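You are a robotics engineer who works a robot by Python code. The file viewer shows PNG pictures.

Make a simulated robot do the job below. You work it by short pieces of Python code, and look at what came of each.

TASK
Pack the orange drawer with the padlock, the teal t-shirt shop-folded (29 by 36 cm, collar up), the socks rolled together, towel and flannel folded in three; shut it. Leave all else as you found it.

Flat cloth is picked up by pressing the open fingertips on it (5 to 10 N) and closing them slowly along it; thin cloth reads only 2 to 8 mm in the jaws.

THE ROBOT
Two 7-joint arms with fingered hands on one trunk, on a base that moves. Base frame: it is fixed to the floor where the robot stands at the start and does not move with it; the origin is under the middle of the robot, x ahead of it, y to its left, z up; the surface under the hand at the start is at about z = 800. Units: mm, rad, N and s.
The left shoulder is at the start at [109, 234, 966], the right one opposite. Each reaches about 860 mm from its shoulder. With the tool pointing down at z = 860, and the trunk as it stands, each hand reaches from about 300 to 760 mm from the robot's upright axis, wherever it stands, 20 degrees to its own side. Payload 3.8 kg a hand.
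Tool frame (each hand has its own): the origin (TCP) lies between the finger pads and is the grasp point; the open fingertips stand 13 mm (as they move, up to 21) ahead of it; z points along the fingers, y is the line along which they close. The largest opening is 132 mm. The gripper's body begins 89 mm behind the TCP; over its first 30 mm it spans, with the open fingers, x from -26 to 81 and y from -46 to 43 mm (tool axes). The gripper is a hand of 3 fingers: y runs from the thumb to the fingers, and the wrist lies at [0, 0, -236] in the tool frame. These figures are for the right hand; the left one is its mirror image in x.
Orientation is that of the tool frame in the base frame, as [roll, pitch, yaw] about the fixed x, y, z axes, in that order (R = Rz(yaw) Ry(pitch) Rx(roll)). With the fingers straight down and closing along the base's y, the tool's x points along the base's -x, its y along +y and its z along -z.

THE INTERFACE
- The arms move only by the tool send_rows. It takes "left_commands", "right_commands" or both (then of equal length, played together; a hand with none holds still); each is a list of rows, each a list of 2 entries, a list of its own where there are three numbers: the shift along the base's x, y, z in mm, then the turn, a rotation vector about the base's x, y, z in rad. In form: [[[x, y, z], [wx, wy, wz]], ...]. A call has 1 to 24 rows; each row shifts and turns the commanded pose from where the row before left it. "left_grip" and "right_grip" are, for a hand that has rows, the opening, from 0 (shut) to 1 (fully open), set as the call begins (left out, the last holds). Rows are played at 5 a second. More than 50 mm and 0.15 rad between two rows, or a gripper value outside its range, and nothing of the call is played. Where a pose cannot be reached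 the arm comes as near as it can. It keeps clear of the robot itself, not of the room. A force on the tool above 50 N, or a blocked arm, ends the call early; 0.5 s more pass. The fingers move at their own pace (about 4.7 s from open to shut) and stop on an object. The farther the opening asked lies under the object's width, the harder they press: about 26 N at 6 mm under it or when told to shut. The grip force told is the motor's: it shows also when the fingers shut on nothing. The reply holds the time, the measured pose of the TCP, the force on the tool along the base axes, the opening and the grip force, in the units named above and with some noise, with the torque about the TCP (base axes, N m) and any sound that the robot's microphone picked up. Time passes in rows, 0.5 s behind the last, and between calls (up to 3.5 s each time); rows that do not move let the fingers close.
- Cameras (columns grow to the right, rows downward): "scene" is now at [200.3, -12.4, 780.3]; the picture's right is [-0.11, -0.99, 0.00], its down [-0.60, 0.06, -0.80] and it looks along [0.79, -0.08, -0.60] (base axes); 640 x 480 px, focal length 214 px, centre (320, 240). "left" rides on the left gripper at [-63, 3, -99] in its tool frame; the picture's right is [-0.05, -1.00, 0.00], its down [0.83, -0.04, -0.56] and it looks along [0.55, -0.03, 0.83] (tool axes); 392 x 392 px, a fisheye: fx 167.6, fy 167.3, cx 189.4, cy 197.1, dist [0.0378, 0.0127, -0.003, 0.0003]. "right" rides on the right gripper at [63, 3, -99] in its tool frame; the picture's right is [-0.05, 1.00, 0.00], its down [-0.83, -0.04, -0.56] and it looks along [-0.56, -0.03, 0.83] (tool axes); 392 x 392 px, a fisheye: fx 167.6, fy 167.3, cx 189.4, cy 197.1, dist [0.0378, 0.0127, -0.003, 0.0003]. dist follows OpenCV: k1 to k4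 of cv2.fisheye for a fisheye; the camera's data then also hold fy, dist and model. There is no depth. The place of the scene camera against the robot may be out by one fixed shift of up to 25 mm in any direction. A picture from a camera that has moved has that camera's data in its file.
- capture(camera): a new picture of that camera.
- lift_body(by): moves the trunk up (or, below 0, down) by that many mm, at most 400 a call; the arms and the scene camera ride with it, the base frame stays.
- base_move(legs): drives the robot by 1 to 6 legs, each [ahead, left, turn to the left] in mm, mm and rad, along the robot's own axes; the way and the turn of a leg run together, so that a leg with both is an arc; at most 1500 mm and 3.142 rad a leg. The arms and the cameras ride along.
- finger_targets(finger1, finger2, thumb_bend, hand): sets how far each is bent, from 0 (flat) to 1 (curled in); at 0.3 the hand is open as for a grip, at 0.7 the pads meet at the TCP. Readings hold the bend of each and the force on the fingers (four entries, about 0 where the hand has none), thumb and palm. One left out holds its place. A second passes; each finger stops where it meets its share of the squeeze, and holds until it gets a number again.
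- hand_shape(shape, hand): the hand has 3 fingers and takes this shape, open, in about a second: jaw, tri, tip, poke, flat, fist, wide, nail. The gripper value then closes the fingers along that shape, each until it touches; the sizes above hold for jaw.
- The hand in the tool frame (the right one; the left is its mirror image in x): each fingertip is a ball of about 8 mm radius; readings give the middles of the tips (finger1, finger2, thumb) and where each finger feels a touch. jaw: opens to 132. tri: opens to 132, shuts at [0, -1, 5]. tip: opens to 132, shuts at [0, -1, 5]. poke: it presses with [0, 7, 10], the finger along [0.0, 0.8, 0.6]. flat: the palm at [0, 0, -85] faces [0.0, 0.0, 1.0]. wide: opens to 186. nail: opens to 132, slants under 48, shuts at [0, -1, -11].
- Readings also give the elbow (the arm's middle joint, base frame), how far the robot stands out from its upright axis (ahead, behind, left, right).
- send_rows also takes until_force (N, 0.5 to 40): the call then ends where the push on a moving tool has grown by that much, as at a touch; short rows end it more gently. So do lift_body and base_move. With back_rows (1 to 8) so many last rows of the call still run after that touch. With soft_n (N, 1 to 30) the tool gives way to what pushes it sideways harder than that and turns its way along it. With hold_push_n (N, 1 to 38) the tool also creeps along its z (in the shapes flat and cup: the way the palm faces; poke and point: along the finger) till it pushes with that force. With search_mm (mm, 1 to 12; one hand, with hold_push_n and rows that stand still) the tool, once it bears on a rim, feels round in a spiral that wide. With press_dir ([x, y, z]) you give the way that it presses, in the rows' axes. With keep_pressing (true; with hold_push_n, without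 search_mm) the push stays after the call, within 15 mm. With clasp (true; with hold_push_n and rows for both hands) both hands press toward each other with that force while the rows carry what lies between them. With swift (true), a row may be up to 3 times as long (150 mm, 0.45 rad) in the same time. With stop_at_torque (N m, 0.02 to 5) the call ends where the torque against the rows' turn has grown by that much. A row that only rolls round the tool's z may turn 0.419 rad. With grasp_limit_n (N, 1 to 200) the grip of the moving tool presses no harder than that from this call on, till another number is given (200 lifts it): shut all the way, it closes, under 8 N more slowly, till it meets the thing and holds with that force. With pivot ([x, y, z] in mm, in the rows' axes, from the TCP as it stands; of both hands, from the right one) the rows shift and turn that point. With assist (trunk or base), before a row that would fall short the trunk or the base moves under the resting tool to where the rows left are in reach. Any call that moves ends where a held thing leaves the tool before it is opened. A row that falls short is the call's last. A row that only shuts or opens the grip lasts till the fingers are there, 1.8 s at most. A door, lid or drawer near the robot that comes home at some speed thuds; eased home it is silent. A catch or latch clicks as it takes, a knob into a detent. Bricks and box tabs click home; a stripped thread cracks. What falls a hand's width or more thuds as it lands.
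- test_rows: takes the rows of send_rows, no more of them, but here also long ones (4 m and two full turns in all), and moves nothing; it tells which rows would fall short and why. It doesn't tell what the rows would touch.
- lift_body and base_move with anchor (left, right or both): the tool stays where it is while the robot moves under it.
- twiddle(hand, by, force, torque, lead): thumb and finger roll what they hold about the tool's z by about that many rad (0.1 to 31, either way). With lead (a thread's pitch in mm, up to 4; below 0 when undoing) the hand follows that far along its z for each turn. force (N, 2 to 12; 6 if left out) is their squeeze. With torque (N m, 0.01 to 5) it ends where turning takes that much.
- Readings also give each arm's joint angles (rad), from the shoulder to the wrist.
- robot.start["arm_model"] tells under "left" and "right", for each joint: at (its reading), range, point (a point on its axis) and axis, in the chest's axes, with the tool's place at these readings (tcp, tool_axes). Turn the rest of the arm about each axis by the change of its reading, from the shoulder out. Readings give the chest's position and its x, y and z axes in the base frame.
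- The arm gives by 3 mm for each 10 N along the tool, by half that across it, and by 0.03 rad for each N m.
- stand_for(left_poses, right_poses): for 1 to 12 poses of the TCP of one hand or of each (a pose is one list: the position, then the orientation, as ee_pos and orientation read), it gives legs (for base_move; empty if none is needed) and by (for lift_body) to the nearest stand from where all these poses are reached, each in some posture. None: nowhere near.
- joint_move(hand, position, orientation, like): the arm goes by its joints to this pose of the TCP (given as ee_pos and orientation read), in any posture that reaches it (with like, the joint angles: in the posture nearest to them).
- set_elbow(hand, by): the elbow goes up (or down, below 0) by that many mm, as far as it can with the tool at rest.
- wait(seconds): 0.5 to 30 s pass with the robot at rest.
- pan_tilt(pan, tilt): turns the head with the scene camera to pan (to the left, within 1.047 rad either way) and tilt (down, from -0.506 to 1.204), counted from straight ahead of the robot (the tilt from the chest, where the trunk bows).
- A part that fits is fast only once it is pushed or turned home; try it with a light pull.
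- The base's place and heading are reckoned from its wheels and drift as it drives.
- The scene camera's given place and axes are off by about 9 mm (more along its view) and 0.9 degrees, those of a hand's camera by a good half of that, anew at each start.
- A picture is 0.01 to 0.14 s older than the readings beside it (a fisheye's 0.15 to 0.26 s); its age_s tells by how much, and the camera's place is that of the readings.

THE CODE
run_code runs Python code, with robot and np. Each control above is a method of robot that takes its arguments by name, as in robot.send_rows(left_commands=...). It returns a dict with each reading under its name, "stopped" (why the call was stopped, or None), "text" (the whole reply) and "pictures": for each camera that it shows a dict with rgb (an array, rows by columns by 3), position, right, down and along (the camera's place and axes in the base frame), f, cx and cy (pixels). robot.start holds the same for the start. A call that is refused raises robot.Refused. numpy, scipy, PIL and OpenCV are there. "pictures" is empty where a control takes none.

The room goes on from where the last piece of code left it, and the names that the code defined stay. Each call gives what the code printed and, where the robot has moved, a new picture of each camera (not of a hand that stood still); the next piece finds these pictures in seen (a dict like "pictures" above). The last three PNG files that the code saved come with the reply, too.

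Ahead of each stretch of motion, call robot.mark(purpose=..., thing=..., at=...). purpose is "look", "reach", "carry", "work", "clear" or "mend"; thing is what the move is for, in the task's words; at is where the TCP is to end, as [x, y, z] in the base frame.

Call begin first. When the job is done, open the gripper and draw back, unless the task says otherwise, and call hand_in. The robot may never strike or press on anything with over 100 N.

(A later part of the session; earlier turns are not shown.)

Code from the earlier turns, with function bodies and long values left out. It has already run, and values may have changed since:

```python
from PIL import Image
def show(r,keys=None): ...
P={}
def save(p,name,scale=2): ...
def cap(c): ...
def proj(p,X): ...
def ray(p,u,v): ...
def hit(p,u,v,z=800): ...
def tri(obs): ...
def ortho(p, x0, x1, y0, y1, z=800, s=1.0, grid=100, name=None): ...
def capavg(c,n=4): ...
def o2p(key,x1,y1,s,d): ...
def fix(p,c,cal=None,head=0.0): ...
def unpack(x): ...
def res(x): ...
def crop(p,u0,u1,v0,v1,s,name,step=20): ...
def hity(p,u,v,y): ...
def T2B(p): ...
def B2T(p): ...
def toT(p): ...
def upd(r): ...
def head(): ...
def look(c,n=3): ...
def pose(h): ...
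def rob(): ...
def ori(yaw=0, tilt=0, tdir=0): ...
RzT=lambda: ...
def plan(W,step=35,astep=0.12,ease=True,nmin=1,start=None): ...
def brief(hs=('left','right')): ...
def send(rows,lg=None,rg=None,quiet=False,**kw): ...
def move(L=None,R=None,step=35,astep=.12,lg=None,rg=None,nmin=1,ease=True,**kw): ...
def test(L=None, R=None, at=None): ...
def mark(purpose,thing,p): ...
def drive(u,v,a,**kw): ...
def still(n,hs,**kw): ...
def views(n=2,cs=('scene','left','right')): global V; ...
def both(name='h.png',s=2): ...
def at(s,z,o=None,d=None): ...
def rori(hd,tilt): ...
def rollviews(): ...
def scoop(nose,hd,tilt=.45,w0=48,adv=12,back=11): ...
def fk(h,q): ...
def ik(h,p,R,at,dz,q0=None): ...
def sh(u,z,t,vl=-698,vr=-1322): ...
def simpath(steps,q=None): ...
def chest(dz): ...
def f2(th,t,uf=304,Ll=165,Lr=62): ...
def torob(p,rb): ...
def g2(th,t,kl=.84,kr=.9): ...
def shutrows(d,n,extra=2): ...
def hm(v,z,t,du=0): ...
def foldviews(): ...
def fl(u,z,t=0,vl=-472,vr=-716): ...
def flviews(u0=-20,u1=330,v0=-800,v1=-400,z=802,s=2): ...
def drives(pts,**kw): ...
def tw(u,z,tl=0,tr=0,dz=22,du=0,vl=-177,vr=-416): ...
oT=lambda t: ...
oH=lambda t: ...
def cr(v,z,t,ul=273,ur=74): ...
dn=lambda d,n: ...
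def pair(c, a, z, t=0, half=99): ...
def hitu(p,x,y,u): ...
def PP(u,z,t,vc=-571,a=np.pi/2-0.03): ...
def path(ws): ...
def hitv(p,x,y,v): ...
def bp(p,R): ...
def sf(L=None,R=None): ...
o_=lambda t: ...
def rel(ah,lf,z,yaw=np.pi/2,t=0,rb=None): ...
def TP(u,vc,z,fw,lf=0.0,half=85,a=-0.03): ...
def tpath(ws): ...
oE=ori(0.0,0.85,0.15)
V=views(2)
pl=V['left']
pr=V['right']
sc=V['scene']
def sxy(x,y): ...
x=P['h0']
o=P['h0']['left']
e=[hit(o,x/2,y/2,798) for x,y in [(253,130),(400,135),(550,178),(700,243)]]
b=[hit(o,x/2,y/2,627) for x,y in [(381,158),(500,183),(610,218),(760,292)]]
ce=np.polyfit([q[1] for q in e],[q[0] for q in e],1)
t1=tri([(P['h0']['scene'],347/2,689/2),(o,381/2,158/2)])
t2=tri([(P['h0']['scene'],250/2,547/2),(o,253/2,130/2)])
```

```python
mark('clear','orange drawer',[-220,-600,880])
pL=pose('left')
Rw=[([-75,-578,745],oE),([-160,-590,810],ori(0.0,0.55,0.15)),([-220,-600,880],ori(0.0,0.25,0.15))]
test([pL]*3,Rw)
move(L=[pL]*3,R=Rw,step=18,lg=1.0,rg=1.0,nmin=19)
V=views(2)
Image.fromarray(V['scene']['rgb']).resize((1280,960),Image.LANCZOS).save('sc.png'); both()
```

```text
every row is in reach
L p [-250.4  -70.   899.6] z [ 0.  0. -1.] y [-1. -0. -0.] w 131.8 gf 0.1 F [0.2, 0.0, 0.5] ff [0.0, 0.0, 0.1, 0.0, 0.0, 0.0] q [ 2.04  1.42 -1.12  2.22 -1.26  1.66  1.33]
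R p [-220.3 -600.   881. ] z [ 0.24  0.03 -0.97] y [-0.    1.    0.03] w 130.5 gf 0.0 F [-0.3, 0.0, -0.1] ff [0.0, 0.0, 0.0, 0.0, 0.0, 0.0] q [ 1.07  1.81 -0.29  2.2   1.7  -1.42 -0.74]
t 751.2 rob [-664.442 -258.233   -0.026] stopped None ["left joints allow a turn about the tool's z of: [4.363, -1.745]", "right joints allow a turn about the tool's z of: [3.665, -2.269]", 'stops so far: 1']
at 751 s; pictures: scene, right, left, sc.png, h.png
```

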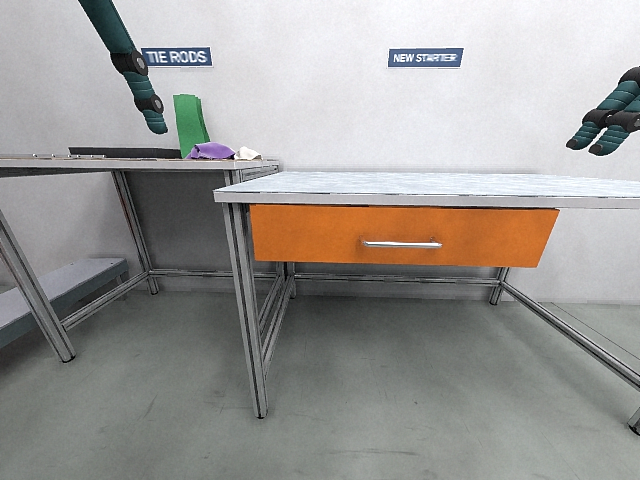

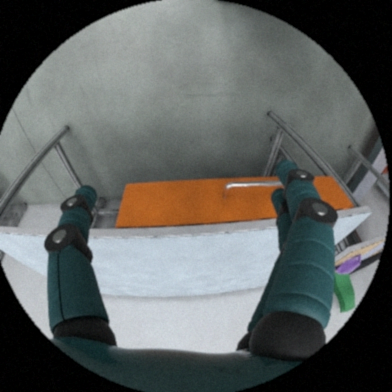

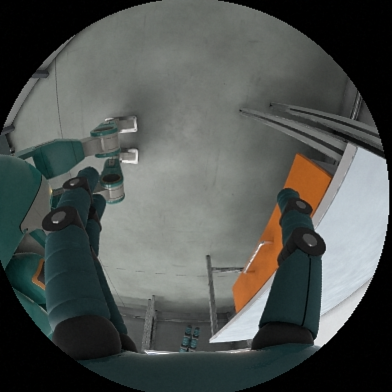

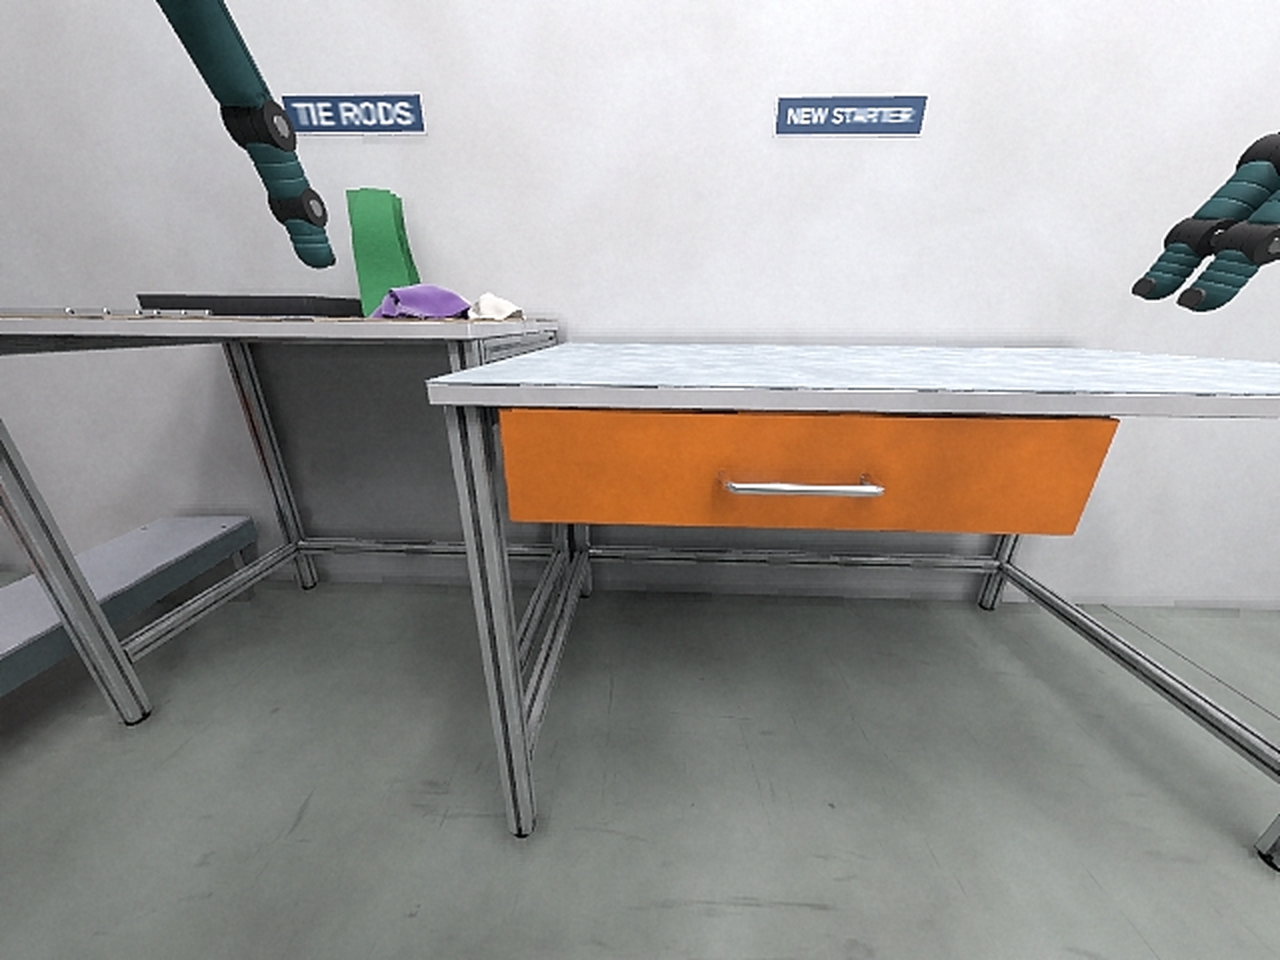

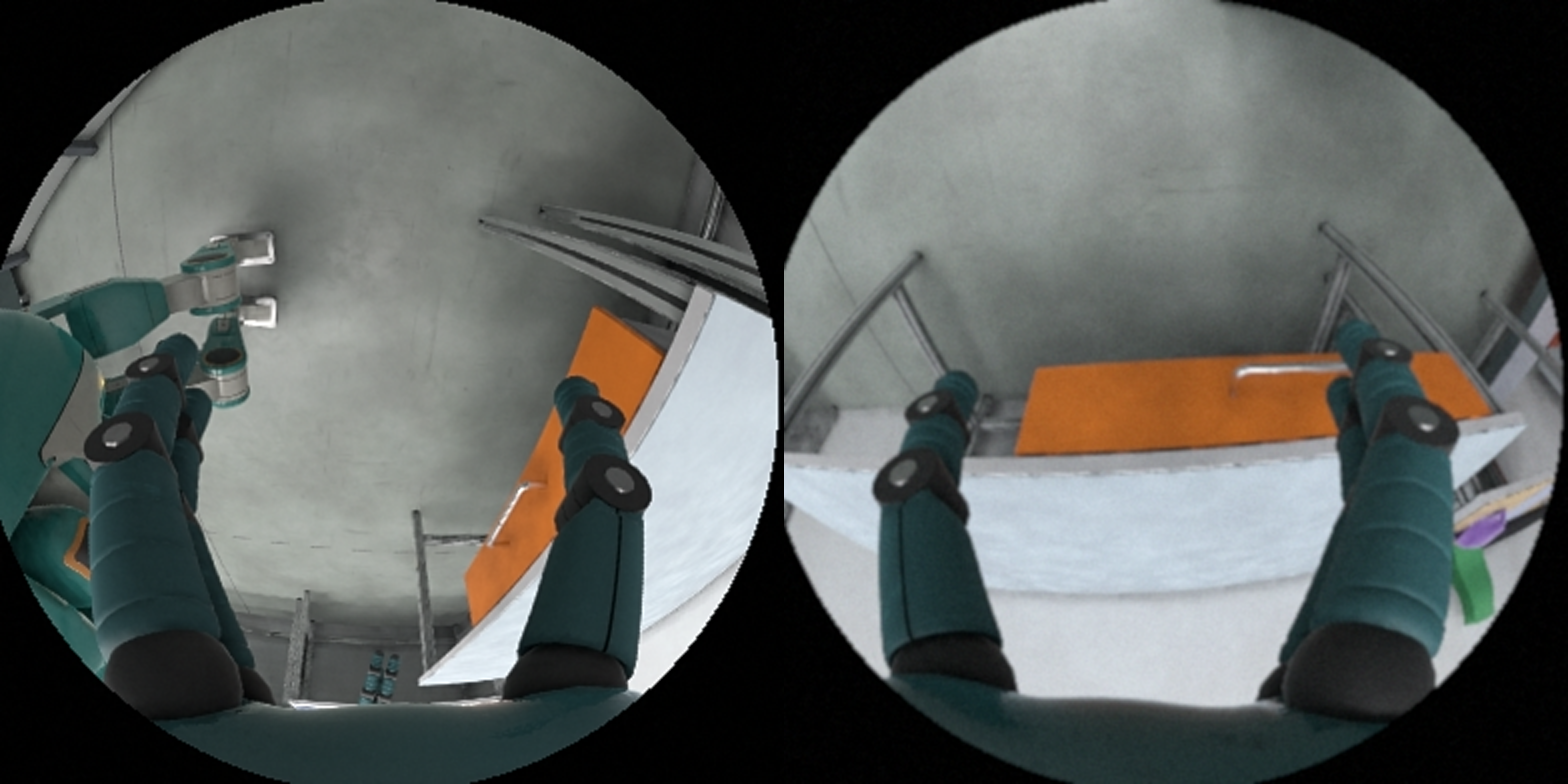

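Request:
hand_in()

```text
Handed in.
```

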